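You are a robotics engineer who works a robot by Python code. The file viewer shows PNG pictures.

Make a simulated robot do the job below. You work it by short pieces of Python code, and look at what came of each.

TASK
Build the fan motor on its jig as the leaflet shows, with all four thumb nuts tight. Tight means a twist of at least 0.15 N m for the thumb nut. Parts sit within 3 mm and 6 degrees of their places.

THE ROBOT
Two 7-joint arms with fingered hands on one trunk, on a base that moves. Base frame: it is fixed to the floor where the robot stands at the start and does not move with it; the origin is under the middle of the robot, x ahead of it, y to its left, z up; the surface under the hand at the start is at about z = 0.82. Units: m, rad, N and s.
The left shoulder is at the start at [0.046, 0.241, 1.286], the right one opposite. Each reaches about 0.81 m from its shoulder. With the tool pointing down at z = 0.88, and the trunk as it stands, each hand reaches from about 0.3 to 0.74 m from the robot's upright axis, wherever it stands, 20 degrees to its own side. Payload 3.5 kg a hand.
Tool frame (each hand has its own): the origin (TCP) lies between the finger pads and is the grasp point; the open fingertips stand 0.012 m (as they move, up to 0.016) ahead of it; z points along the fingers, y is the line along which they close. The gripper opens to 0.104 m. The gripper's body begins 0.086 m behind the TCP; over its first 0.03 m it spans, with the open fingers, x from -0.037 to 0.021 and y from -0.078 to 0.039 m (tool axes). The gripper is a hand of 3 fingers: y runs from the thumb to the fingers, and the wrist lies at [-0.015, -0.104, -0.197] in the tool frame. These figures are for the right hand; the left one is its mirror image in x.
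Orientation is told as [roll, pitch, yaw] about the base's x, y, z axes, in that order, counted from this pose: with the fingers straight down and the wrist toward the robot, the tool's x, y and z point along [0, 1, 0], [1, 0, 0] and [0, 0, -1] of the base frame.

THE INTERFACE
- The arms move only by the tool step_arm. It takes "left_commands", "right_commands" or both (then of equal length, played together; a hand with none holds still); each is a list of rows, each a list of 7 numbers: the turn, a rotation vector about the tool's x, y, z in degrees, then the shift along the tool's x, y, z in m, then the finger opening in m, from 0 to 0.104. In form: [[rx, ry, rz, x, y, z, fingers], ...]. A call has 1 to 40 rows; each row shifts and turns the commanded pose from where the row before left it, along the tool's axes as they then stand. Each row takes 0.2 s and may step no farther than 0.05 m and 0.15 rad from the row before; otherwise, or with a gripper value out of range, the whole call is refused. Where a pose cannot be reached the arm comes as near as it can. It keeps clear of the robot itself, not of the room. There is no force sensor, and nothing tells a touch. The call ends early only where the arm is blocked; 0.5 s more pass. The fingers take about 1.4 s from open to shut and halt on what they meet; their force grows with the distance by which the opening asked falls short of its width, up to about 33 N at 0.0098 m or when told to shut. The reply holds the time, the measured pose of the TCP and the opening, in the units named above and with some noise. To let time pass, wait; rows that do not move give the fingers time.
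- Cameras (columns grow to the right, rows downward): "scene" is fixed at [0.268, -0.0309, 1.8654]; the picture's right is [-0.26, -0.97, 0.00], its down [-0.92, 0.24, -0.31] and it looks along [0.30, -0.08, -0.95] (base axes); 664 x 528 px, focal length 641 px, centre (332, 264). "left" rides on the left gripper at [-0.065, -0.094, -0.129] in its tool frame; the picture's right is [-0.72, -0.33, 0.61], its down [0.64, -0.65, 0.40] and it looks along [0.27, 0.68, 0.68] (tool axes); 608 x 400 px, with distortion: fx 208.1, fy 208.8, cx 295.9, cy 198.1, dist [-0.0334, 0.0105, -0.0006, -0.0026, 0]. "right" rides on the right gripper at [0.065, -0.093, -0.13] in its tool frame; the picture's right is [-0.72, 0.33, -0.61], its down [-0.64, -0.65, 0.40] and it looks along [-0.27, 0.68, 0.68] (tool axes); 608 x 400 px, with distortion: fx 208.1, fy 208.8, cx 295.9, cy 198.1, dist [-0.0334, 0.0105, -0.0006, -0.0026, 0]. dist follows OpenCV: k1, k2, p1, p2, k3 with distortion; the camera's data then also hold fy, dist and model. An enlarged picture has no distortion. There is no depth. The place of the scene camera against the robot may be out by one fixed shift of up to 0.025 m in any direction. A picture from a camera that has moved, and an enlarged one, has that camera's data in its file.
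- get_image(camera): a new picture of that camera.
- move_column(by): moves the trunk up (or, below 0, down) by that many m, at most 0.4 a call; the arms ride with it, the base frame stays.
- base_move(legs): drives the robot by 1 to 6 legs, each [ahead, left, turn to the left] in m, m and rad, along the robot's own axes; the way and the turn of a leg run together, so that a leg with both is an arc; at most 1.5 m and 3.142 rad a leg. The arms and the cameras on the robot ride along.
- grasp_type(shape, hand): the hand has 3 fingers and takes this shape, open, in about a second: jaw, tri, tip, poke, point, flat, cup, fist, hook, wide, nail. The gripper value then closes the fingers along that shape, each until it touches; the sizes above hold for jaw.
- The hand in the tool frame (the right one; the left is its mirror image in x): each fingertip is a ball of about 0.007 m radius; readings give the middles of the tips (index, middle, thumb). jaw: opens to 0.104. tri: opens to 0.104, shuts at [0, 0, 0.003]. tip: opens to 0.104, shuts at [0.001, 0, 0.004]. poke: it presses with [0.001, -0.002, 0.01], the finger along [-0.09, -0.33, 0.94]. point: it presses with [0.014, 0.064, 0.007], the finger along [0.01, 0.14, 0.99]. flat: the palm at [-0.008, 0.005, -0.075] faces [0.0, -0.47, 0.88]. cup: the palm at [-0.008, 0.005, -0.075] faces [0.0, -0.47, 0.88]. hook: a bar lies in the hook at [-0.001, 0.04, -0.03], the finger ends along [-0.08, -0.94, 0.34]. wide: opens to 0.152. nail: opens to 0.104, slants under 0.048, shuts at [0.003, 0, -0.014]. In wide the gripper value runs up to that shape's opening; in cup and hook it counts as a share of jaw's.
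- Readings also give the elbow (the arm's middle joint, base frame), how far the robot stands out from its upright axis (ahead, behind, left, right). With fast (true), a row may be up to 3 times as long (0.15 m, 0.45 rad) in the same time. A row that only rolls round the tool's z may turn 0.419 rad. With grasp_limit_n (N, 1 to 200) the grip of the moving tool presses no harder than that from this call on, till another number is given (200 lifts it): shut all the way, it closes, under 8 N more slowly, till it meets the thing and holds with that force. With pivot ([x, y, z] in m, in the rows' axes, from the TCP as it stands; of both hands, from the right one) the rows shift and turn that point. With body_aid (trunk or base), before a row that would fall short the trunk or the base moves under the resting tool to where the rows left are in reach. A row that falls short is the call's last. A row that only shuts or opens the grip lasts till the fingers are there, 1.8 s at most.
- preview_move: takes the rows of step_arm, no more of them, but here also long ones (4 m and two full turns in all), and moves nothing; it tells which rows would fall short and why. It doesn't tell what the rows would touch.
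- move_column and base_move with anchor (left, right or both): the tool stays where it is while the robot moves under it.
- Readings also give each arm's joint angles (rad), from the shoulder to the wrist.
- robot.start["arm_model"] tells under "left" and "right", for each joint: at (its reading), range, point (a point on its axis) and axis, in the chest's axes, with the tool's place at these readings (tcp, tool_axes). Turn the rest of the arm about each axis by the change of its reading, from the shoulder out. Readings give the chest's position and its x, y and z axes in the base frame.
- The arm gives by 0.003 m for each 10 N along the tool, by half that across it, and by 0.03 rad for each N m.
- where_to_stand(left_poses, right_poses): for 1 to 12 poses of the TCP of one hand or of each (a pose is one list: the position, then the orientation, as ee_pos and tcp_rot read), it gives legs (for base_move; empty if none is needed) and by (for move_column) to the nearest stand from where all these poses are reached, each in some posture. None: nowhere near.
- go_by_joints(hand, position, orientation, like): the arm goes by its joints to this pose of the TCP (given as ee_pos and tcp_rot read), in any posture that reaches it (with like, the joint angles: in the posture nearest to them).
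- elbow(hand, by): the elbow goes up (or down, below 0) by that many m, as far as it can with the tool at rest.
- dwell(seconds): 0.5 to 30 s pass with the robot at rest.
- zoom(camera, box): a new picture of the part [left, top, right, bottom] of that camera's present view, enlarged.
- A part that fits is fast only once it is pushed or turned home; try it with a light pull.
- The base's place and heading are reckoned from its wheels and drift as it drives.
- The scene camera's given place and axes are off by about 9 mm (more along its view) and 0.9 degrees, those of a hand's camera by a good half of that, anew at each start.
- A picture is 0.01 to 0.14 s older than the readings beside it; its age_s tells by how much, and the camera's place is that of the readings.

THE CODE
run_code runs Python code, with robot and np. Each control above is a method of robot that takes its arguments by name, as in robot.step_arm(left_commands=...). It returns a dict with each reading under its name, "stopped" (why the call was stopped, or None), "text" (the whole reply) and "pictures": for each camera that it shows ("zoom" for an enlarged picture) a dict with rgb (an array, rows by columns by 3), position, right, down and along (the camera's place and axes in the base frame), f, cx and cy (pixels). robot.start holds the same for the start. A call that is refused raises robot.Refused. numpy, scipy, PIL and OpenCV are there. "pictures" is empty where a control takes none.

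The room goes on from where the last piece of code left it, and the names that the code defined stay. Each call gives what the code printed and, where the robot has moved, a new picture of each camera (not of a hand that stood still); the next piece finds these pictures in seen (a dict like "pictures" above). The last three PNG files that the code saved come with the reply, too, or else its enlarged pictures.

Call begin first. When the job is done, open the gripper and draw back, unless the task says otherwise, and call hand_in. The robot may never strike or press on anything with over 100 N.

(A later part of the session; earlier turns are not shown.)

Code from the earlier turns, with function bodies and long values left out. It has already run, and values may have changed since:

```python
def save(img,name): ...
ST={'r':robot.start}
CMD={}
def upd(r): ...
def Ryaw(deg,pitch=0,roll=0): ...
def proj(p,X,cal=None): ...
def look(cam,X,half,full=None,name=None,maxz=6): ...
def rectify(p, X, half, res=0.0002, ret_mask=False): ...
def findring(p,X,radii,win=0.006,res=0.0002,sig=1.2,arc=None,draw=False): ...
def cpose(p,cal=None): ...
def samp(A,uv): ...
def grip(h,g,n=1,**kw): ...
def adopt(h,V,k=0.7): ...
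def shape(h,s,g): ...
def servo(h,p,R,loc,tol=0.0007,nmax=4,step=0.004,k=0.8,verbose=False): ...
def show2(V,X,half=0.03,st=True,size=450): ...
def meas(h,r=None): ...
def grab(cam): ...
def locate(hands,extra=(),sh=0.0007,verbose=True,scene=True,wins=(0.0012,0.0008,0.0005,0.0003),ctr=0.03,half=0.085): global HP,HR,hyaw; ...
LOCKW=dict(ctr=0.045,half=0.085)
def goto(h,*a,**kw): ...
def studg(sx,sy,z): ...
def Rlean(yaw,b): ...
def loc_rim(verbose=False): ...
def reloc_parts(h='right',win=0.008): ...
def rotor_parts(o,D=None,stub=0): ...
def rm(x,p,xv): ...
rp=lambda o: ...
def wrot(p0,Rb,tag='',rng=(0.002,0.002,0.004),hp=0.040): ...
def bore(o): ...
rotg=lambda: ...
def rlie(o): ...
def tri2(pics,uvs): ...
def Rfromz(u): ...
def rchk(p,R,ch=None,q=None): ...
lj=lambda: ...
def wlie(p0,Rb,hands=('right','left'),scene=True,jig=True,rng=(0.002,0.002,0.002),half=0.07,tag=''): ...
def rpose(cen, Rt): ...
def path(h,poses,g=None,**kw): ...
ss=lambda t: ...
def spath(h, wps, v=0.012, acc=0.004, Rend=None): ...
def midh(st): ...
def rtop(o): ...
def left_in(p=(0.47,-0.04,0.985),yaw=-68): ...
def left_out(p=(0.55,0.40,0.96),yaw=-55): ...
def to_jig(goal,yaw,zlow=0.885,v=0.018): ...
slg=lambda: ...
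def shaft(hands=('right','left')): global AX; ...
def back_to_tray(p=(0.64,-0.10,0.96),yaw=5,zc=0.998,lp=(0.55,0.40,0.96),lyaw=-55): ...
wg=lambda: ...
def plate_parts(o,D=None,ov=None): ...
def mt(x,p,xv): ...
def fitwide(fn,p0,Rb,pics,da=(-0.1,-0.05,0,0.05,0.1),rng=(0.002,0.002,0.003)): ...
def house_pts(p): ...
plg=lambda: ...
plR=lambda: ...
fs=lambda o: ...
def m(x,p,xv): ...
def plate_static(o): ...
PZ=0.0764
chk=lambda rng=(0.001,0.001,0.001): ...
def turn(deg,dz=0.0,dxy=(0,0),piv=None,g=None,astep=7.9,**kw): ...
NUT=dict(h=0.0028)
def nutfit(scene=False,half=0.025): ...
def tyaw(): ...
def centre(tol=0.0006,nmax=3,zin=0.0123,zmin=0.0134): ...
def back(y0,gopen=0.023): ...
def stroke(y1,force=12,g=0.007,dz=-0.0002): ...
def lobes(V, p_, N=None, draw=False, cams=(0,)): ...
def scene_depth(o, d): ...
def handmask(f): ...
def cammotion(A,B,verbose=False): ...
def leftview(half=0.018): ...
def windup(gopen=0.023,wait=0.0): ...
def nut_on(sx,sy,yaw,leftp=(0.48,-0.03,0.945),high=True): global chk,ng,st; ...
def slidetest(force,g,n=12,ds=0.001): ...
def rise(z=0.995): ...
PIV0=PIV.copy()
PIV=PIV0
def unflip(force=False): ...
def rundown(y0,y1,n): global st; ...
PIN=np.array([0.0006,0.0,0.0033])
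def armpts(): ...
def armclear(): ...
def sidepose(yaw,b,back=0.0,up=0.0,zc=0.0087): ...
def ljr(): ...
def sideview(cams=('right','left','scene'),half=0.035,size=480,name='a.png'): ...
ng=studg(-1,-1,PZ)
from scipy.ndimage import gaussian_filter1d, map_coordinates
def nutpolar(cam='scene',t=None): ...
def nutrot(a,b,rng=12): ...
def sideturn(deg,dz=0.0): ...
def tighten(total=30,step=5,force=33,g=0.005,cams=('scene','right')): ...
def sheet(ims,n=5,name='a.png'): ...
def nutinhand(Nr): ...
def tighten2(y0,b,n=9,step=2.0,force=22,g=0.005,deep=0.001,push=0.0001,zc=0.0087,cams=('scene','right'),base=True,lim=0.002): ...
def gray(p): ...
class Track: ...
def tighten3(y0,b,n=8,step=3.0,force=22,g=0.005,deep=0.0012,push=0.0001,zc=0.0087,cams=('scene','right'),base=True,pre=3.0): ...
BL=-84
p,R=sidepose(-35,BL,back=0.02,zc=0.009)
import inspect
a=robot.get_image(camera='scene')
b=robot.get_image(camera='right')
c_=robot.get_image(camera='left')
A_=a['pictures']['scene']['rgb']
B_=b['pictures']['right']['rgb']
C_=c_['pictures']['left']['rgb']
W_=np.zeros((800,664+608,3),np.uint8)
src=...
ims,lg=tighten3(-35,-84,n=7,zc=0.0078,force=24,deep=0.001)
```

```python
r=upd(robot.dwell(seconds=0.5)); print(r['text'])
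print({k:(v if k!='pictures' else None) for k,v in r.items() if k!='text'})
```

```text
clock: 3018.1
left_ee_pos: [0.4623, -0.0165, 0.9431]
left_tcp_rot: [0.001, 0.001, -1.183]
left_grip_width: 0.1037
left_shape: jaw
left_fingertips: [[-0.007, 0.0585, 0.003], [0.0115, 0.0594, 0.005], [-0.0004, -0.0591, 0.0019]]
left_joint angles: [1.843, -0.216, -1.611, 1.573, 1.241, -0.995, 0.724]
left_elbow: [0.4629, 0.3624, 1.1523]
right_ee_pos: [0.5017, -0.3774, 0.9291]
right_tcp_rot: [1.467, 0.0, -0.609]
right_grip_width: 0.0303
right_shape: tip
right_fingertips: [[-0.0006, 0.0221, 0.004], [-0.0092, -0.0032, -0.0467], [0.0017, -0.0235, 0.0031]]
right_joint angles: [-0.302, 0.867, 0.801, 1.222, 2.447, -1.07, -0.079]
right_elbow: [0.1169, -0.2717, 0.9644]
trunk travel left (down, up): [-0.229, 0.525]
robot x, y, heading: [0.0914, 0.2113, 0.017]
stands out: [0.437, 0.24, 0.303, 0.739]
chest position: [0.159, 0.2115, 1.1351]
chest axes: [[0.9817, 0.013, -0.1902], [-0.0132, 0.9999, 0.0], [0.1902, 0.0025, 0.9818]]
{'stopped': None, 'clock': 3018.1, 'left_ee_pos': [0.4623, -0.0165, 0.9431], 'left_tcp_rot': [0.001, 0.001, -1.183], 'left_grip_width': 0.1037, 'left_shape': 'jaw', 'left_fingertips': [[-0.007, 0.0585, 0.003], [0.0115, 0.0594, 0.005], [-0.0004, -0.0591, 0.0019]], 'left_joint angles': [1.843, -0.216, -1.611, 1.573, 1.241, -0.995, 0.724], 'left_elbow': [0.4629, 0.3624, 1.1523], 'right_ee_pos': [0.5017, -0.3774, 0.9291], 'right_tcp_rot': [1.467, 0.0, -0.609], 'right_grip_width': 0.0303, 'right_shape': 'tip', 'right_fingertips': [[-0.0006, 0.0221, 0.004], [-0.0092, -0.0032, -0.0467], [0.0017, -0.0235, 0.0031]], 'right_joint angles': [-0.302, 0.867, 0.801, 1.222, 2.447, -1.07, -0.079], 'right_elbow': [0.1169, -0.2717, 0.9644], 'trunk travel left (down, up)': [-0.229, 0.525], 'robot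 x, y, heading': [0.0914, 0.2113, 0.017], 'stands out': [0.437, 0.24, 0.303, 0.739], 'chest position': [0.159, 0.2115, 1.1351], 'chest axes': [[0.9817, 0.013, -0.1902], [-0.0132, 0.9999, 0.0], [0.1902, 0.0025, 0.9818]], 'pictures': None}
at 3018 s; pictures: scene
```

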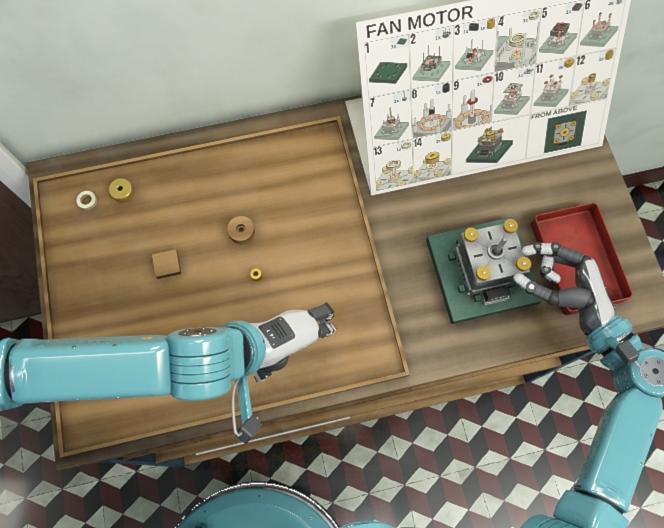

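```python
def tipsnow(n=1):
    T=[np.array(ST['r']['right_fingertips'])]
    for i in range(n-1): T.append(np.array(grip('right',CMD['right'][2],1)['right_fingertips']))
    return np.mean(T,0)
def presstest(j,sgn,n=18,maxd=0.009,maxlag=0.003):
    R=Rlean(-35,-84); d=R[:,2]*[1,1,0]; d/=np.linalg.norm(d); T0=tipsnow(3)
    p=ng()+[0,0,0.0127+0.007+0.007]+sgn*0.0053*R[:,1]-0.0053*d-R@T0[j]
    servo('right',p,R,ljr,tol=0.0008,k=0.8,nmax=3); c0=CMD['right'][0].copy()
    goto('right',c0-[0,0,0.002],step=0.002,verbose=False); c0=CMD['right'][0].copy(); A=grab('right'); m0=meas('right')[0]; out=[]; x=np.zeros(6)
    seq=list(range(1,n+1)); i=0; up=False
    while True:
        i+=-2 if up else 1
        goto('right',c0-[0,0,0.001*i],step=0.002,verbose=False); Bq=grab('right'); x=cammotion(A,Bq); T=tipsnow(2)-T0; m=meas('right')[0]-m0
        print('cmd %2d enc %.1f true %.2f lag %.2f'%(i,-m[2]*1000,-x[5]*1000,i+x[5]*1000),'xy',(x[3:5]*1000).round(1),'enc',(m[:2]*1000).round(1),'rot',np.degrees(x[:3]).round(2),'tip',(T[j]*1000).round(1))
        out.append(np.r_[i,-x[5]*1000,T[j]*1000])
        if not up and (i>=n or abs(T[j,0])>maxd or i*0.001+x[5]>maxlag): up=True; im=rectify(look('right',ng()+[0,0,0.0125],0.03),ng()+[0,0,0.0125],0.03,0.00014)
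        if up and i<=1: break
    goto('right',c0+[0,0,0.002],step=0.003,verbose=False)
    return im,np.array(out)
goto('right',CMD['right'][0]+[0,0,0.02],step=0.005,verbose=False); grip('right',0.021,2,grasp_limit_n=200)
im,PI_=presstest(0,1); save(im,'a.png')
```

```text
servo err [-0.9  0.  -0.3] rot 0.20
  servo err [ 0.2 -0.2 -0.2] rot 0.25
cmd  1 enc 1.3 true 0.94 lag 0.06 xy [-0.1  0.1] enc [-0.1  1.3] rot [-0.01  0.02 -0.01] tip [0. 0. 0.]
cmd  2 enc 2.3 true 1.78 lag 0.22 xy [-0.1 -0. ] enc [ 0.7 -0.4] rot [-0.02  0.04  0.  ] tip [0. 0. 0.]
cmd  3 enc 2.3 true 1.88 lag 1.12 xy [-0.1 -0. ] enc [ 0.7 -0.4] rot [-0.01  0.04 -0.  ] tip [0. 0. 0.]
cmd  4 enc 4.0 true 3.65 lag 0.35 xy [-0.4 -0.7] enc [ 1.5 -0.5] rot [-0.03  0.04  0.01] tip [0. 0. 0.]
cmd  5 enc 4.1 true 3.65 lag 1.35 xy [-0.3 -0.6] enc [ 1.5 -0.5] rot [-0.01  0.03  0.  ] tip [0. 0. 0.]
cmd  6 enc 4.5 true 5.16 lag 0.84 xy [-0.3 -0. ] enc [ 0.3 -0.3] rot [-0.02  0.04  0.01] tip [0. 0. 0.]
cmd  7 enc 5.8 true 5.84 lag 1.16 xy [-0.2 -0.1] enc [ 1.3 -0.2] rot [-0.04  0.02  0.02] tip [0. 0. 0.]
cmd  8 enc 6.1 true 6.20 lag 1.80 xy [-0.2 -0.1] enc [ 1.3 -0.1] rot [-0.04 -0.06 -0.  ] tip [0. 0. 0.]
cmd  9 enc 7.4 true 6.37 lag 2.63 xy [ 0.  -0.1] enc [ 1. -0.] rot [ 0.   -0.33  0.05] tip [0. 0. 0.]
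cmd 10 enc 7.1 true 6.43 lag 3.57 xy [ 0.2 -0.2] enc [ 1.  -0.5] rot [ 0.01 -0.29  0.1 ] tip [0. 0. 0.]
cmd  8 enc 5.8 true 5.77 lag 2.23 xy [-0.2 -0.2] enc [2.  1.4] rot [-0.02 -0.17  0.04] tip [ 0.3  0.8 -0.4]
cmd  6 enc 4.5 true 5.38 lag 0.62 xy [ 0.  -0.6] enc [ 1.3 -0.2] rot [-0.04  0.01  0.02] tip [-0.2  2.8 -0.7]
cmd  4 enc 2.7 true 3.41 lag 0.59 xy [ 0.2 -0.7] enc [ 1.9 -0.7] rot [-0.    0.06  0.01] tip [ 1.   1.  -0.9]
cmd  2 enc 2.3 true 1.36 lag 0.64 xy [-0.  -0.5] enc [ 0.7 -0. ] rot [ 0.    0.02 -0.02] tip [ 1.   1.  -0.9]
cmd  0 enc -0.4 true -0.61 lag 0.61 xy [ 0.1 -0.6] enc [1.8 0.1] rot [ 0.   -0.01 -0.02] tip [ 1.   1.  -0.9]
at 3037 s; pictures: scene, right, a.png
```

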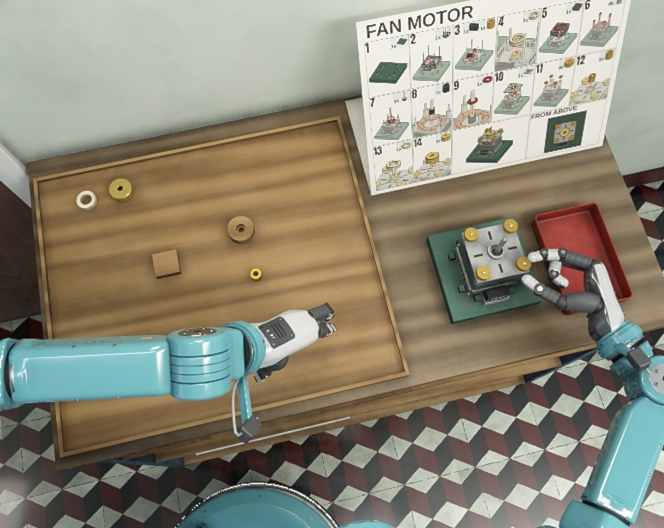

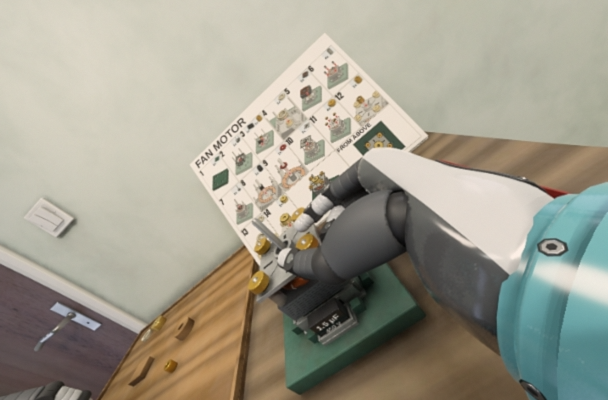

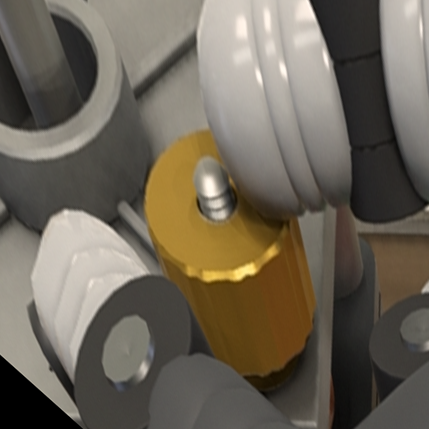

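```python
im,PT_=presstest(2,-1,maxlag=0.0028); save(im,'a.png'); print(tipsnow()*1000)
```

```text
servo err [ 0.2 -0.3  0.3] rot 0.14
cmd  1 enc -0.6 true 0.71 lag 0.29 xy [ 0.9 -0.2] enc [-0.7 -0.3] rot [-0.02 -0.01  0.02] tip [0. 0. 0.]
cmd  2 enc 1.3 true 2.13 lag -0.13 xy [ 0.5 -0.2] enc [-0.1 -0.2] rot [-0.02  0.02 -0.  ] tip [0. 0. 0.]
cmd  3 enc 2.7 true 3.08 lag -0.08 xy [ 0.5 -0.2] enc [1.4 1. ] rot [-0.02  0.03 -0.  ] tip [0. 0. 0.]
cmd  4 enc 3.3 true 3.97 lag 0.03 xy [ 0.2 -1.1] enc [-1.1 -2.2] rot [-0.01  0.02 -0.01] tip [0. 0. 0.]
cmd  5 enc 4.3 true 4.52 lag 0.48 xy [ 0.2 -1. ] enc [ 1.7 -0. ] rot [-0.03  0.04 -0.  ] tip [0. 0. 0.]
cmd  6 enc 4.4 true 4.69 lag 1.31 xy [ 0.2 -1. ] enc [ 1.7 -0. ] rot [-0.01  0.06 -0.01] tip [0. 0. 0.]
cmd  7 enc 5.1 true 5.96 lag 1.04 xy [ 0.1 -1. ] enc [ 0.3 -0. ] rot [0.   0.03 0.  ] tip [ 1.  -0.5 -0.9]
cmd  8 enc 5.2 true 5.78 lag 2.22 xy [ 0.2 -1.1] enc [ 0.2 -0.1] rot [ 0.04  0.02 -0.  ] tip [-0.2 -0.7 -0.9]
cmd  9 enc 5.4 true 6.34 lag 2.66 xy [ 0.1 -1.1] enc [ 0.1 -0.1] rot [ 0.14 -0.05  0.02] tip [-0.3 -0.3 -1. ]
cmd 10 enc 5.3 true 6.39 lag 3.61 xy [ 0.2 -0.7] enc [-0.1 -0.1] rot [ 0.19 -0.12  0.03] tip [-0.3 -0.3 -1. ]
cmd  8 enc 3.4 true 4.45 lag 3.55 xy [ 0.6 -0.9] enc [ 1.3 -1.4] rot [ 0.26 -0.07  0.05] tip [-1.  -0.7 -1.1]
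cmd  6 enc 3.1 true 3.54 lag 2.46 xy [ 0.3 -0.4] enc [0.2 0.6] rot [ 0.23 -0.02 -0.  ] tip [-2.3 -0.1  0. ]
cmd  4 enc 3.3 true 2.88 lag 1.12 xy [ 0.7 -0.9] enc [2.2 1.1] rot [ 0.27  0.07 -0.  ] tip [-1.7 -1.2 -0.9]
cmd  2 enc 1.3 true 2.47 lag -0.47 xy [ 0.5 -0.8] enc [ 0.3 -1.1] rot [ 0.21  0.08 -0.01] tip [-0.6 -1.2 -0.3]
cmd  0 enc -1.3 true 0.49 lag -0.49 xy [ 0.5 -0.8] enc [ 0.3 -0.5] rot [ 0.19  0.02 -0.  ] tip [-0.4 -1.2 -0.2]
[[  0.9  17.7   3.8]
 [ -9.2  -3.2 -46.7]
 [  0.1 -19.    3.3]]
at 3055 s; pictures: scene, right, a.png
```

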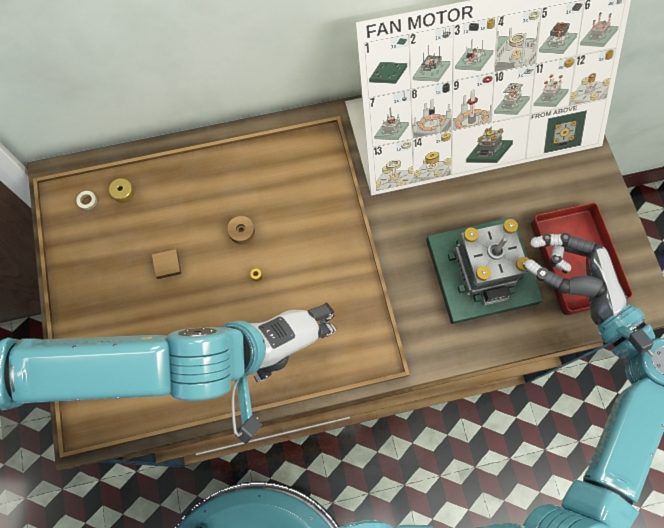

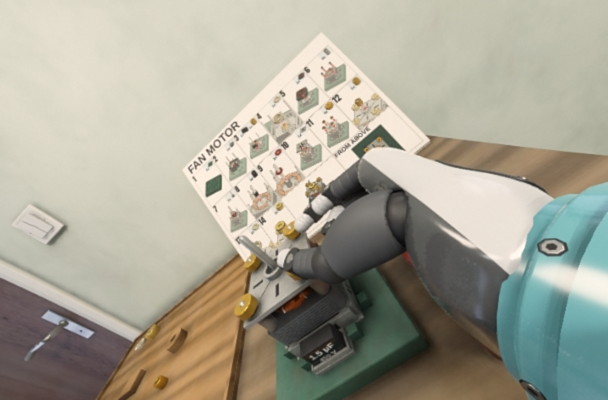

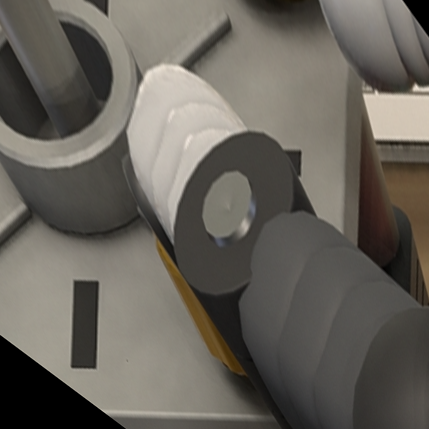

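```python
print(PIV,PIV0,NUT)
R=CMD['right'][1]; d=R[:,2]*[1,1,0]; d/=np.linalg.norm(d)
goto('right',CMD['right'][0]-0.02*d+[0,0,0.015],step=0.008,verbose=False)
rise(1.0)
p=CMD['right'][0].copy()
poses=[(p,Rlean(-35,b)) for b in np.linspace(-77,0,12)]
print(path('right',poses,preview=True)[:600])
```

```text
[-0.0004  0.0008  0.0125] [-0.0004  0.0008  0.0125] {'h': np.float64(-4.2357714637564214e-05)}
every row is in reach
right fingertips at the last pose, as now bent (base frame): [[0.513, -0.418, 0.996], [0.49, -0.413, 1.047], [0.482, -0.396, 0.997]]
at 3058 s; pictures: scene, right
```

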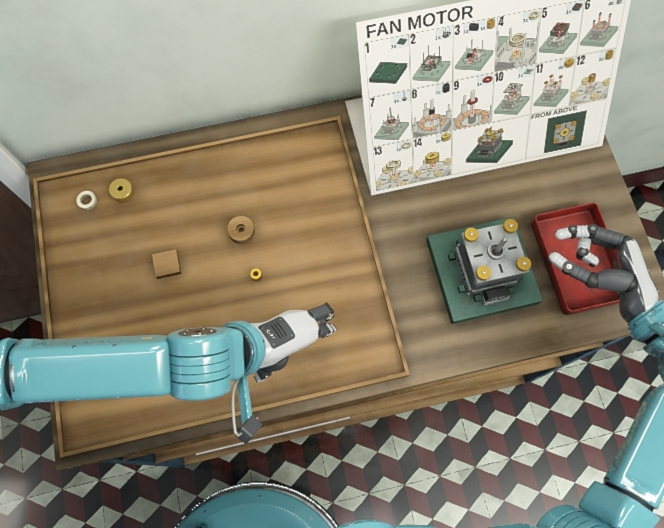

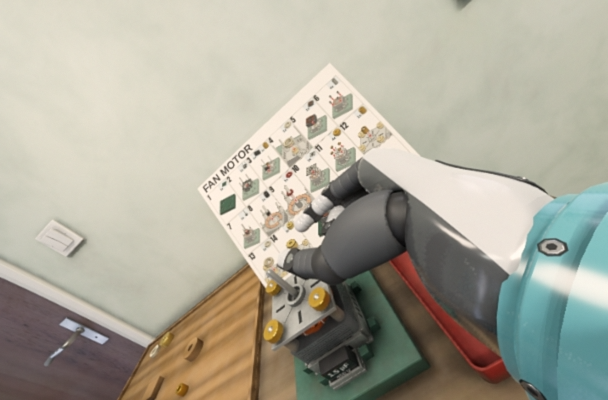

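```python
path('right',poses); shape('right','tri',0.023)
print(ST['r']['right_joint angles'])
R=Ryaw(-20); tgt=lambda z: ng()+[0,0,z]-R@[PIV[0],PIV[1],0]
goto('right',[tgt(0)[0],tgt(0)[1],1.0],R,verbose=False)
V=servo('right',tgt(0.035),R,lambda: locate(['right'],verbose=False,sh=0.0003,**LOCKW)['right'],tol=0.0008,step=0.01)
goto('right',tgt(0.0145),R,step=0.005,verbose=False)
st=centre(); adopt('right',st[0],1.0)
print(path('right',[(CMD['right'][0],Ryaw(y)) for y in range(-25,-95,-5)],preview=True)[:300])
show2(st[0],ng()+[0,0,0.012],0.03,st=False,size=500); print(tipsnow()*1000)
```

```text
tri 0.0219 [[0.0085, 0.0177, 0.0037], [-0.0096, 0.018, 0.0036], [-0.0001, -0.02, 0.0033]]
[-0.799, 1.297, 1.346, 1.808, 1.15, -1.384, 0.56]
  servo err [ 0.4 -1.4  0.3] rot 0.20
  servo err [-0.6 -1.   0.5] rot 0.35
  servo err [-0.1  0.3 -0.8] rot 0.28
  servo err [-0.4 -0.6  0.2] rot 0.30
  h 0.05 xy [ 0.4 -0.5] tilt [0.  0.1] hand err [-0.6 -0.5 -0.2] sc 2.29 H [0.6 0.9] 87.9 t 3074.6
every row is in reach
right fingertips at the last pose, as now bent (base frame): [[0.513, -0.392, 0.931], [0.495, -0.392, 0.931], [0.504, -0.354, 0.932]]
[[  8.5  17.7   3.7]
 [ -9.6  18.    3.6]
 [ -0.1 -20.    3.3]]
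at 3075 s; pictures: scene, right, a.png
```

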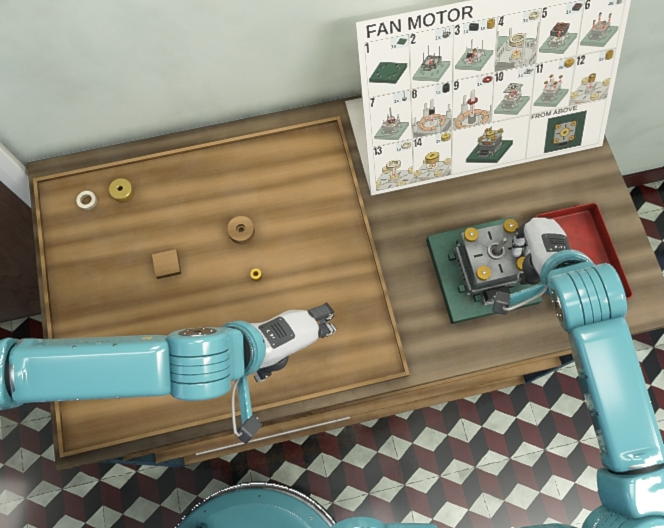

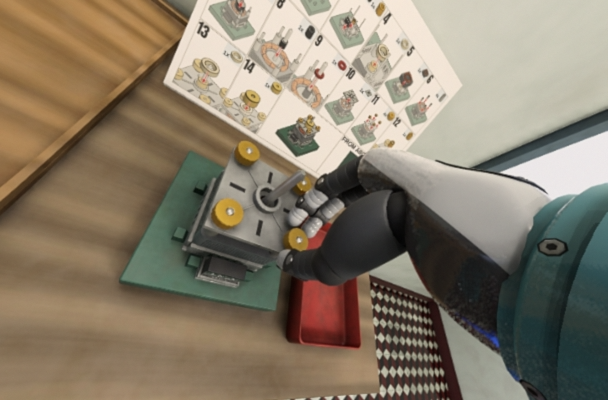

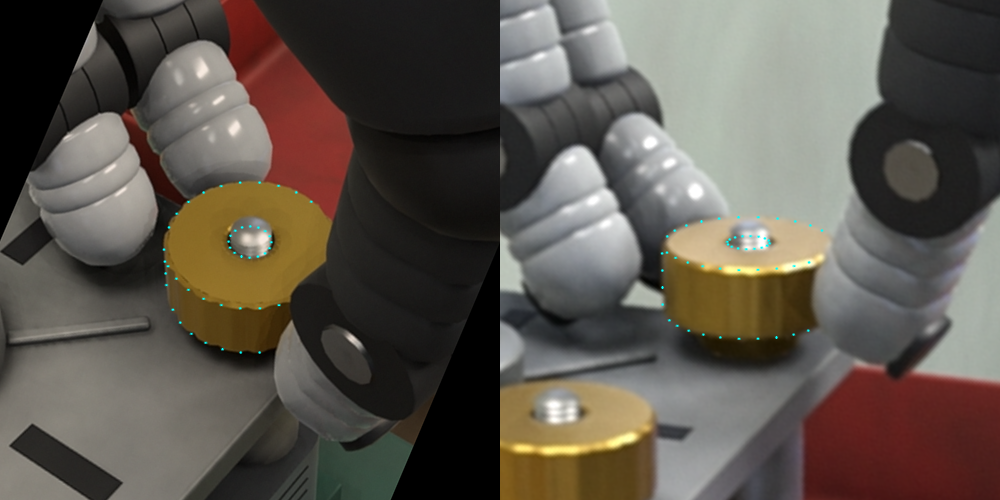

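```python
def vtwist(force,g=0.004,n=8,step=4.0,pre=4.0,base=True,gopen=0.023,dz=0.0,wait=0.0,piv=None):
    piv=PIV if piv is None else piv
    c0=[CMD['right'][0].copy(),CMD['right'][1].copy()]
    mv=lambda a,z=0.0: turn(-a,dz=z,piv=piv)
    def home(): turn(R2yaw(c0[1])-tyaw(),piv=piv); goto('right',*c0,verbose=False)
    if base:
        mv(pre); U=[grab('right')]
        for i in range(n): mv(step); U.append(grab('right'))
        home()
    mv(pre); N0=nutpolar('right'); tr=Track(); ims=[N0['im']]; log=[]; A0=grab('right')
    grip('right',g,3,grasp_limit_n=force)
    for i in range(n+1):
        if i: mv(step,dz)
        if wait: upd(robot.dwell(seconds=wait))
        A=grab('right'); T=np.array(ST['r']['right_fingertips']); D=cammotion(U[i],A) if base else np.zeros(6); R=CMD['right'][1]
        ims.append(rectify(look('right',ng()+[0,0,0.0125],0.02),ng()+[0,0,0.0125],0.02,0.00012)); m,my=tr.now()
        print('%3.0f'%(-step*i),'give yaw %.2f'%np.degrees(D[2]),'xyz(tool)',(D[3:]@R*1000).round(1),'| motor',(m*1000).round(1),'%.2f'%my,(T*1000).round(1).tolist())
        log.append(np.r_[step*i,np.degrees(D[2]),T.ravel()*1000])
        if min(T[0,1],T[1,1])-T[2,1]<0.018 or np.linalg.norm(m)>0.002: print('slipping'); break
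    grip('right',gopen,2); upd(robot.dwell(seconds=1.0)); x=cammotion(A,grab('right')); print('spring back',np.degrees(x[:3]).round(2),(x[3:]@R*1000).round(1))
    home(); mv(pre); N1=nutpolar('right'); m,my=tr.now(); x=cammotion(A0,grab('right')); print('nut turned',np.round(nutrot(N0,N1,10),2),'motor %.2f'%my,'hand repeat',np.degrees(x[:3]).round(2)); home()
    return ims+[N1['im']],np.array(log)
R2yaw=lambda R: np.degrees(np.arctan2(R[1,1],R[0,1]))
print(tyaw(),R2yaw(CMD['right'][1]))
ims,lg=vtwist(20); sheet(ims,6)
```

```text
-19.97601655360039 -19.97601655360039
 -0 give yaw -0.13 xyz(tool) [0.6 0.  1.1] | motor [ 0. -0.] -0.02 [[9.0, 11.1, 3.3], [-8.3, 13.6, 3.8], [0.6, -14.1, 3.6]]
 -4 give yaw 0.47 xyz(tool) [0.7 0.6 0.7] | motor [ 0.  -0.1] -0.04 [[9.7, 10.4, 2.5], [-7.3, 13.9, 3.6], [0.3, -13.7, 3.2]]
 -8 give yaw -0.41 xyz(tool) [0.9 0.5 0.6] | motor [-0.1 -0.3] 0.25 [[9.7, 10.4, 2.5], [-9.8, 14.1, 2.7], [-1.0, -13.7, 2.2]]
-12 give yaw 0.46 xyz(tool) [1.2 0.5 0.9] | motor [-0.1 -0.4] 0.30 [[9.7, 10.4, 2.5], [-9.8, 14.1, 2.7], [-1.0, -13.7, 2.2]]
-16 give yaw -0.13 xyz(tool) [1.2 0.6 1. ] | motor [-0.1 -0.5] 0.31 [[8.8, 9.4, 3.4], [-9.8, 14.1, 2.7], [-1.8, -14.2, 2.2]]
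-20 give yaw 0.09 xyz(tool) [ 0.8 -0.3  0.5] | motor [-0.2 -0.5] 0.27 [[8.8, 9.4, 3.4], [-9.8, 14.1, 2.7], [-1.8, -14.2, 2.2]]
-24 give yaw 0.11 xyz(tool) [1.3 0.1 0.5] | motor [-0.2 -0.5] 0.24 [[8.3, 10.0, 3.5], [-9.8, 14.1, 2.7], [-0.3, -14.4, 1.8]]
-28 give yaw -0.02 xyz(tool) [0.4 0.2 0.4] | motor [-0.5 -0.9] -0.28 [[8.3, 10.0, 3.5], [-9.8, 14.1, 2.7], [-0.3, -14.4, 1.8]]
-32 give yaw -0.03 xyz(tool) [ 0.3 -0.2  0.2] | motor [-0.8 -0.7] -0.48 [[8.3, 10.0, 3.5], [-9.8, 14.1, 2.7], [-0.3, -14.4, 1.8]]
spring back [-0.04 -0.03 -0.21] [ 0. -0. -1.]
nut turned [0.5  0.67] motor -0.52 hand repeat [-0.13  0.2   0.11]
at 3095 s; pictures: scene
```

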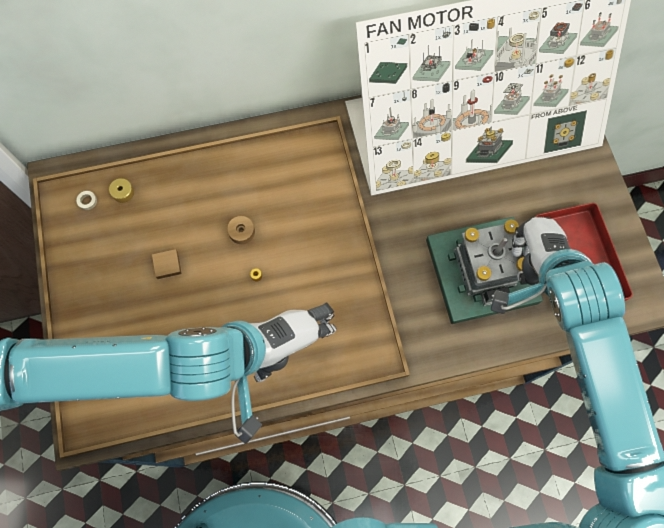

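```python
ims0=ims
st=centre(); adopt('right',st[0],1.0)
ims,lg=vtwist(33,g=0.004,n=4,step=7.9,base=False); sheet(ims+[ims0[1],ims0[5],ims0[9]],5)
```

```text
h -0.09 xy [ 0.5 -0.7] tilt [-0.1  0.1] hand err [-0.4 -0.7 -0. ] sc 2.33 H [-0.1  0.2] 87.4 t 3097.1
 -0 give yaw 0.00 xyz(tool) [0. 0. 0.] | motor [-0. -0.] -0.00 [[8.8, 11.9, 3.5], [-9.1, 13.9, 4.3], [0.3, -13.1, 2.4]]
 -8 give yaw 0.00 xyz(tool) [0. 0. 0.] | motor [-0.1 -0.1] 0.00 [[9.5, 9.8, 2.8], [-9.1, 13.9, 4.3], [-2.0, -12.3, 1.8]]
-16 give yaw 0.00 xyz(tool) [0. 0. 0.] | motor [-0.1 -0.1] 0.07 [[8.6, 10.8, 3.7], [-9.1, 13.9, 4.3], [-2.0, -12.3, 1.8]]
-24 give yaw 0.00 xyz(tool) [0. 0. 0.] | motor [-0.1 -0.1] 0.07 [[7.9, 11.7, 3.3], [-7.9, 13.8, 3.5], [-2.6, -13.7, 3.0]]
-32 give yaw 0.00 xyz(tool) [0. 0. 0.] | motor [-0.2 -0.1] 0.12 [[7.9, 10.7, 3.9], [-7.9, 13.8, 3.5], [-2.6, -13.7, 3.0]]
spring back [-0.04  0.07 -0.25] [-0.7  0.6  0. ]
nut turned [-1.    0.44] motor 0.06 hand repeat [-0.01 -0.04 -0.21]
at 3107 s; pictures: scene, a.png
```

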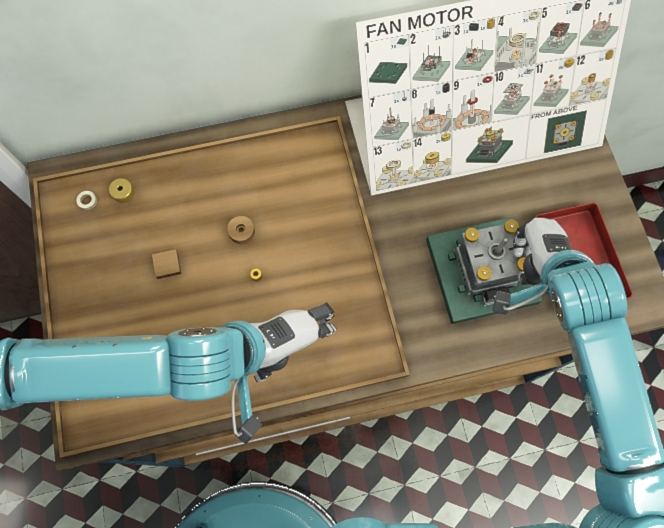

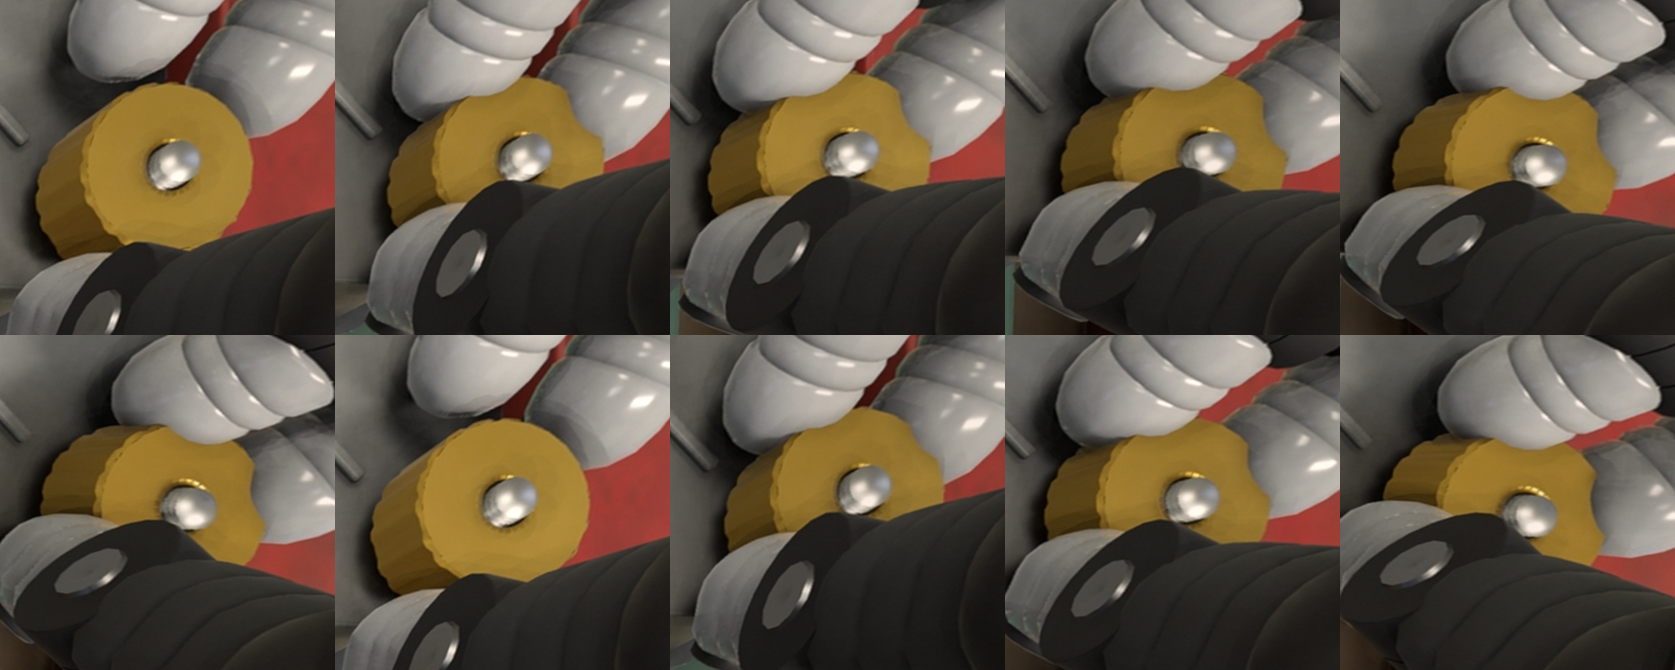

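```python
def hard(total=48,force=200,g=0.004,astep=7.9,pre=4.0,gopen=0.023,ref=None):
    c0=[CMD['right'][0].copy(),CMD['right'][1].copy()]
    def home(): turn(R2yaw(c0[1])-tyaw(),piv=PIV); goto('right',*c0,verbose=False)
    turn(-pre,piv=PIV); N0=nutpolar('right'); tr=Track()
    grip('right',g,3,grasp_limit_n=force); Ta=np.array(ST['r']['right_fingertips'])
    turn(-total,piv=PIV,astep=astep); A=grab('right'); T=np.array(ST['r']['right_fingertips']); R=CMD['right'][1]
    imc=rectify(look('right',ng()+[0,0,0.0125],0.02),ng()+[0,0,0.0125],0.02,0.00012); m,my=tr.now()
    grip('right',gopen,2); upd(robot.dwell(seconds=1.0)); x=cammotion(A,grab('right'))
    home(); turn(-pre,piv=PIV); N1=nutpolar('right'); m2,my2=tr.now(); home()
    print('F',force,'tips',(Ta*1000).round(1).tolist(),'->',(T*1000).round(1).tolist()); print('   spring',np.degrees(x[:3]).round(2),(x[3:]@R*1000).round(1),'motor',(m*1000).round(1),'%.2f'%my,(m2*1000).round(1),'%.2f'%my2,'| NUT',np.round(nutrot(N0,N1,10),2),'' if ref is None else np.round(nutrot(ref,N1,10),2))
    return N0,N1,imc
st=centre(zin=0.0115,zmin=0.0126); adopt('right',st[0],1.0)
a0,a1,i1=hard(48); b0,b1,i2=hard(48,g=0.003,ref=a0)
sheet([a0['im'],i1,a1['im'],i2,b1['im']],5)
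```

```text
h -0.09 xy [ 0.5 -0.7] tilt [-0.2  0.1] hand err [ 0.   0.1 -0.4] sc 2.43 H [-0.2  0.2] 87.5 t 3108.4
F 200 tips [[9.8, 11.8, 3.4], [-7.5, 14.1, 4.3], [-1.1, -13.9, 3.0]] -> [[9.8, 11.8, 3.4], [-8.7, 13.8, 3.1], [-3.2, -12.7, 2.0]]
   spring [ 0.11  0.07 -0.04] [-0.2  0.  -0.1] motor [-0.1  0.1] -0.13 [-0.  0.] -0.02 | NUT [1.5  0.46] 
F 200 tips [[11.0, 10.3, 2.8], [-11.7, 13.1, 2.6], [0.6, -11.9, 3.3]] -> [[9.0, 7.8, 2.9], [-8.6, 16.8, 4.3], [-3.6, -12.3, 1.9]]
   spring [-0.07  0.05 -0.32] [-2.1  1.2 -0.1] motor [-0.3 -0.4] 0.72 [-0.2 -0.3] 0.48 | NUT [-0.5   0.73] [3.5  0.31]
at 3128 s; pictures: scene, a.png
```

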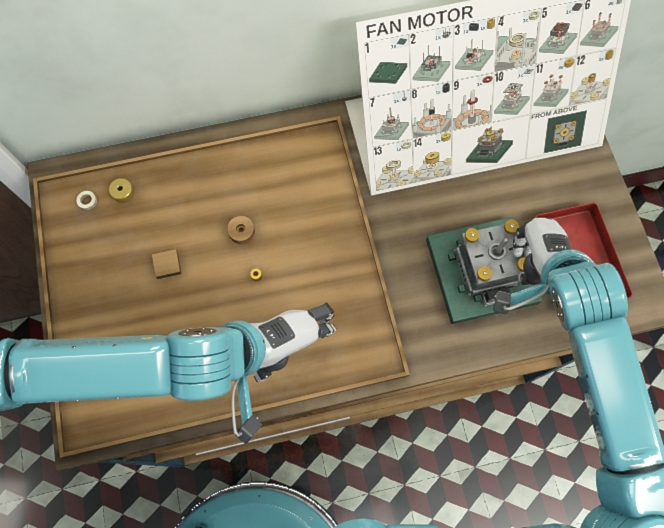

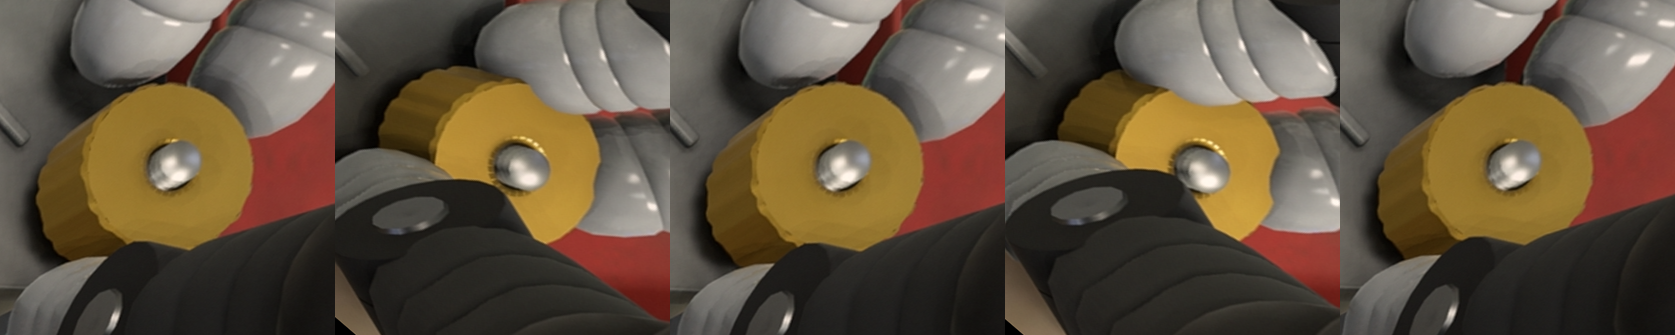

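```python
def to_nut(sx,sy,yaw,yend):
    global ng,st
    rise(1.0); ng=studg(sx,sy,PZ); R=Ryaw(yaw); tgt=lambda z: ng()+[0,0,z]-R@[PIV[0],PIV[1],0]
    goto('right',[tgt(0)[0],tgt(0)[1],1.0],R,verbose=False)
    pv=path('right',[(tgt(0.04),R),(tgt(0.0126),R)]+[(tgt(0.0126),Ryaw(y)) for y in np.arange(yaw-5,yend-1,-5)],preview=True); print(pv[:200], ST['r']['right_joint angles'])
    if not pv.startswith('every'): return False
    servo('right',tgt(0.035),R,lambda: locate(['right'],verbose=False,sh=0.0003,**LOCKW)['right'],tol=0.0009,step=0.01,nmax=3)
    goto('right',tgt(0.0145),R,step=0.005,verbose=False)
    st=centre(zin=0.0115,zmin=0.0128,nmax=4); adopt('right',st[0],1.0); return True
if to_nut(-1,1,55,5): show2(st[0],ng()+[0,0,0.012],0.03,st=False,size=500)
```

```text
every row is in reach
right fingertips at the last pose, as now bent (base frame): [[0.523, -0.303, 0.93], [0.525, -0.32, 0.93], [0.486, -0.317, 0.931]] [-0.658, 1.506, 1.131, 1.436, 2.077, -1.55, -1.082]
  servo err [-0.1 -0.7  0.2] rot 0.46
  h 0.07 xy [ 0.2 -0.2] tilt [-0.1  0.1] hand err [-0.1 -0.3  0.5] sc 2.35 H [-0.4 -0.2] 88.8 t 3137.8
at 3138 s; pictures: scene, right, a.png
```

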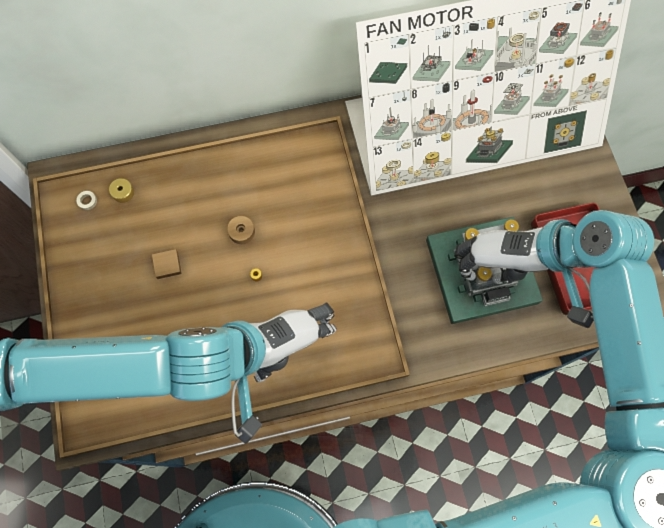

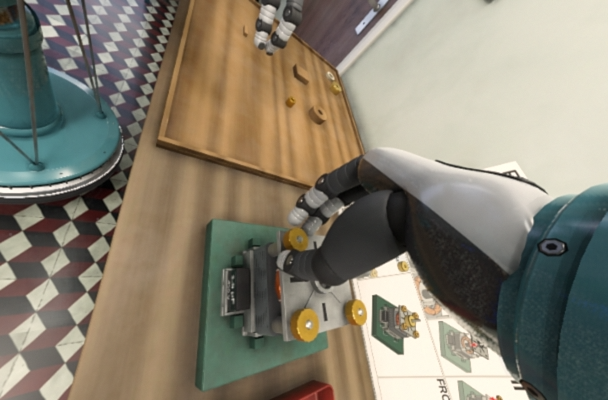

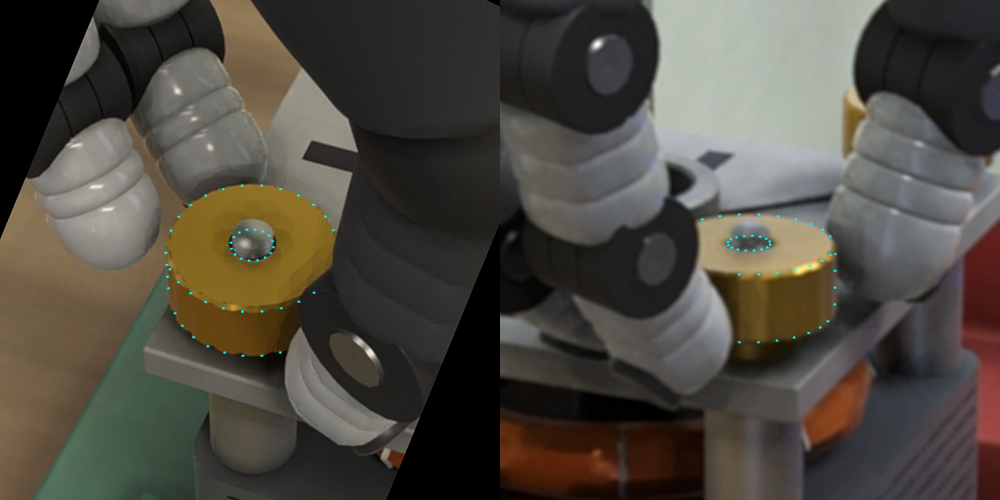

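```python
ims=[]; NN=[]
for tot,F,g in [(16,12,0.007),(14,20,0.004),(14,200,0.004),(22,200,0.004)]:
    a0,a1,i1=hard(tot,force=F,g=g); NN.append((a0,a1)); ims+=[a1['im']]
sheet([NN[0][0]['im']]+ims,5)
```

```text
F 12 tips [[8.3, 12.9, 4.2], [-8.6, 14.1, 3.8], [-0.1, -15.5, 3.6]] -> [[7.9, 11.9, 2.8], [-9.2, 14.8, 4.1], [-1.9, -14.1, 3.1]]
   spring [-0.05 -0.08 -0.01] [-0.6  0.3 -0.1] motor [ 3.5 -0.1] 0.02 [-0.8  0.2] 0.09 | NUT [-0.5   0.58] 
F 20 tips [[8.6, 13.5, 4.1], [-9.2, 14.1, 3.8], [0.0, -14.3, 3.3]] -> [[8.7, 11.6, 2.4], [-8.5, 14.8, 4.2], [-2.0, -12.9, 1.7]]
   spring [-0.02  0.01  0.02] [-0.1 -0.  -0. ] motor [ 0.7 -0.1] 0.05 [ 3.4 -0.1] 0.00 | NUT [0.  0.4] 
F 200 tips [[9.8, 10.3, 3.3], [-9.7, 14.2, 4.9], [0.0, -13.1, 3.2]] -> [[8.9, 10.7, 3.4], [-8.2, 14.3, 4.3], [-2.2, -14.2, 3.6]]
   spring [-0.1  -0.02 -0.19] [-0.8 -0.8 -0.3] motor [0.6 0.4] -0.56 [-0.4  0.5] -0.38 | NUT [-5.    0.23] 
F 200 tips [[9.2, 12.4, 3.5], [-8.8, 14.4, 3.8], [-0.4, -12.7, 2.1]] -> [[8.0, 12.4, 2.8], [-6.0, 14.7, 4.0], [-4.3, -12.4, 1.9]]
   spring [-0.08  0.14 -0.04] [-1.1 -0.1 -0.1] motor [1.4 1.2] 0.07 [0.1 1.2] 0.12 | NUT [-2.   0.3]
at 3171 s; pictures: scene, a.png
```

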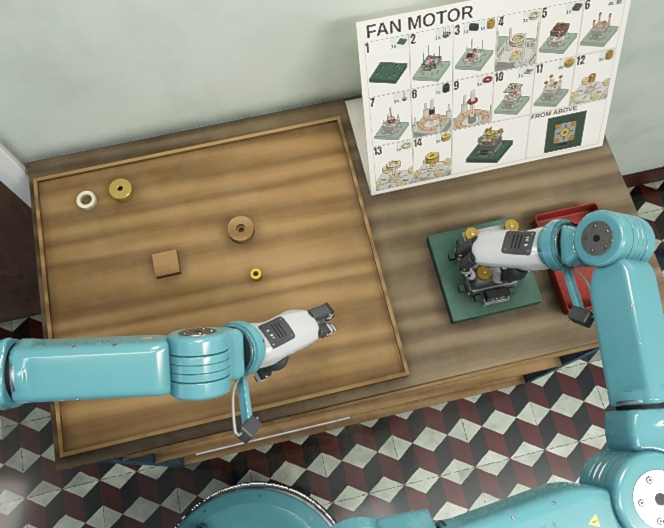

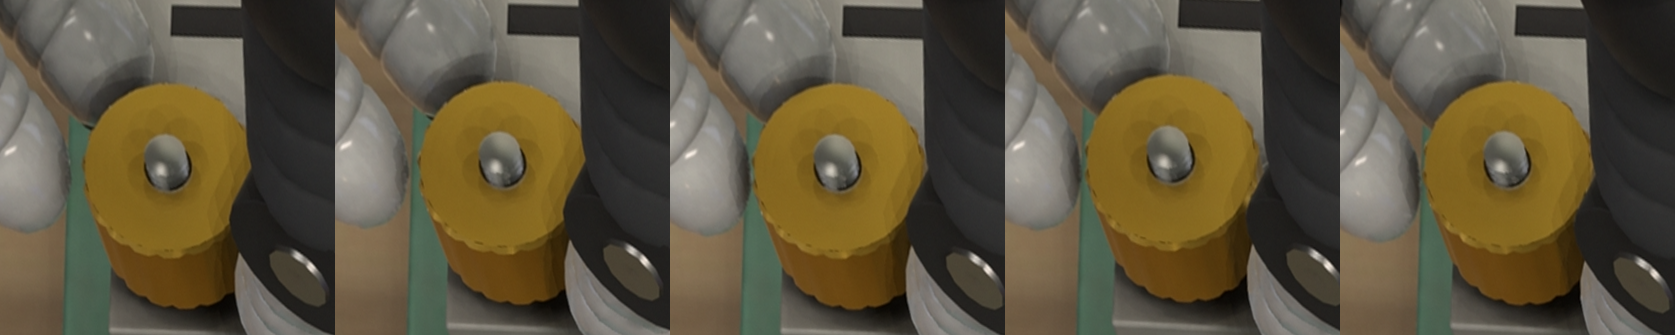

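```python
def knurl(t,c=None,show=False):
    c=ng() if c is None else c; im=t['rgb'].astype(np.float32); sat=(im[...,0]-im[...,2])/(im[...,0]+im[...,2]+20); sat=np.clip(sat,0.2,0.55)
    o,_=cpose(t); v=(o-c)[:2]; a0=np.arctan2(v[1],v[0]); Y,_=findring(t,c+[0,0,0.0125],[0.0102,0.0029],0.003,res=0.0001,sig=1.5); Y=Y.copy()
    rr=np.arange(0.0082,0.0122,0.00005); out=[]
    for z,th in [(0.0122,a0+np.pi+np.radians(np.arange(-80,80,0.5))),(0.0042,a0+np.radians(np.arange(-62,62,0.5)))]:
        P=np.array([Y[0],Y[1],c[2]+z])+np.c_[np.cos(th),np.sin(th),0*th][:,None,:]*rr[None,:,None]
        S=samp(sat,proj(t,P.reshape(-1,3)).reshape(len(th),len(rr),2)); G=-gaussian_filter1d(gaussian_filter1d(S,3,axis=1,order=1),1.5,axis=0); G=np.clip(G,0,None)**2
        r_=(G*rr).sum(1)/(G.sum(1)+1e-12); w=np.sqrt(G.sum(1)); w=np.clip(w/np.percentile(w,70),0,1); out.append((th,r_,w,S))
    return Y,out
def kphase(t,c=None):
    Y,out=knurl(t,c); res=[]
    # common centre from both arcs, then the phase of the 18 scallops
    for th,r_,w,S in out:
        A=np.c_[np.ones_like(th),np.cos(th),np.sin(th),np.cos(18*th),np.sin(18*th)]; ww=w.copy()
        for k in range(6): x=np.linalg.lstsq(A*ww[:,None],r_*ww,rcond=None)[0]; e=r_-A@x; ww=w/(1+(e/0.00015)**2)
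        res.append((np.degrees(np.arctan2(x[4],x[3]))/18%20,np.hypot(x[3],x[4])*1000,x[0]*1000,x[1]*1000,x[2]*1000))
    return Y,np.array(res),out
ims=[]
for a in [NN[0][0],NN[0][1],NN[1][0],NN[1][1],NN[2][0],NN[2][1],NN[3][0],NN[3][1]]:
    Y,res,out=kphase(a['t']); print(((Y-ng())*1000).round(1),res.round(2).tolist())
    ims.append(rectify(a['t'],np.array([Y[0],Y[1],ng()[2]+0.008]),0.018,0.00008))
sheet(ims,4)
```

```text
[ 2.3 -0.5 12.5] [[4.28, 0.05, 9.98, 0.24, 0.04], [0.7, 0.04, 9.26, -1.49, -0.11]]
[ 0.3 -0.3 12.5] [[3.4, 0.05, 9.89, 0.57, 0.06], [1.86, 0.09, 10.35, 0.14, -0.35]]
[-0.  -0.9 12.5] [[3.35, 0.05, 9.86, 0.59, 0.06], [2.52, 0.09, 10.14, -0.05, -0.28]]
[ 0.5 -0.2 12.5] [[2.03, 0.03, 9.95, 0.28, 0.09], [17.31, 0.19, 8.63, -2.26, 0.0]]
[-0.3  0.2 12.5] [[0.92, 0.05, 9.89, 0.57, 0.1], [19.98, 0.08, 10.39, 0.19, -0.29]]
[ 3.   0.1 12.5] [[14.6, 0.02, 9.92, 1.33, 0.32], [14.5, 0.1, 8.14, -1.74, 0.32]]
[ 2.8  0.3 12.5] [[19.71, 0.04, 9.97, 0.2, 0.08], [17.82, 0.08, 8.32, -2.55, -0.08]]
[ 1.1  0.2 12.5] [[15.74, 0.06, 9.89, 0.59, 0.07], [14.39, 0.11, 9.38, -0.88, -0.2]]
at 3171 s; pictures: a.png
```

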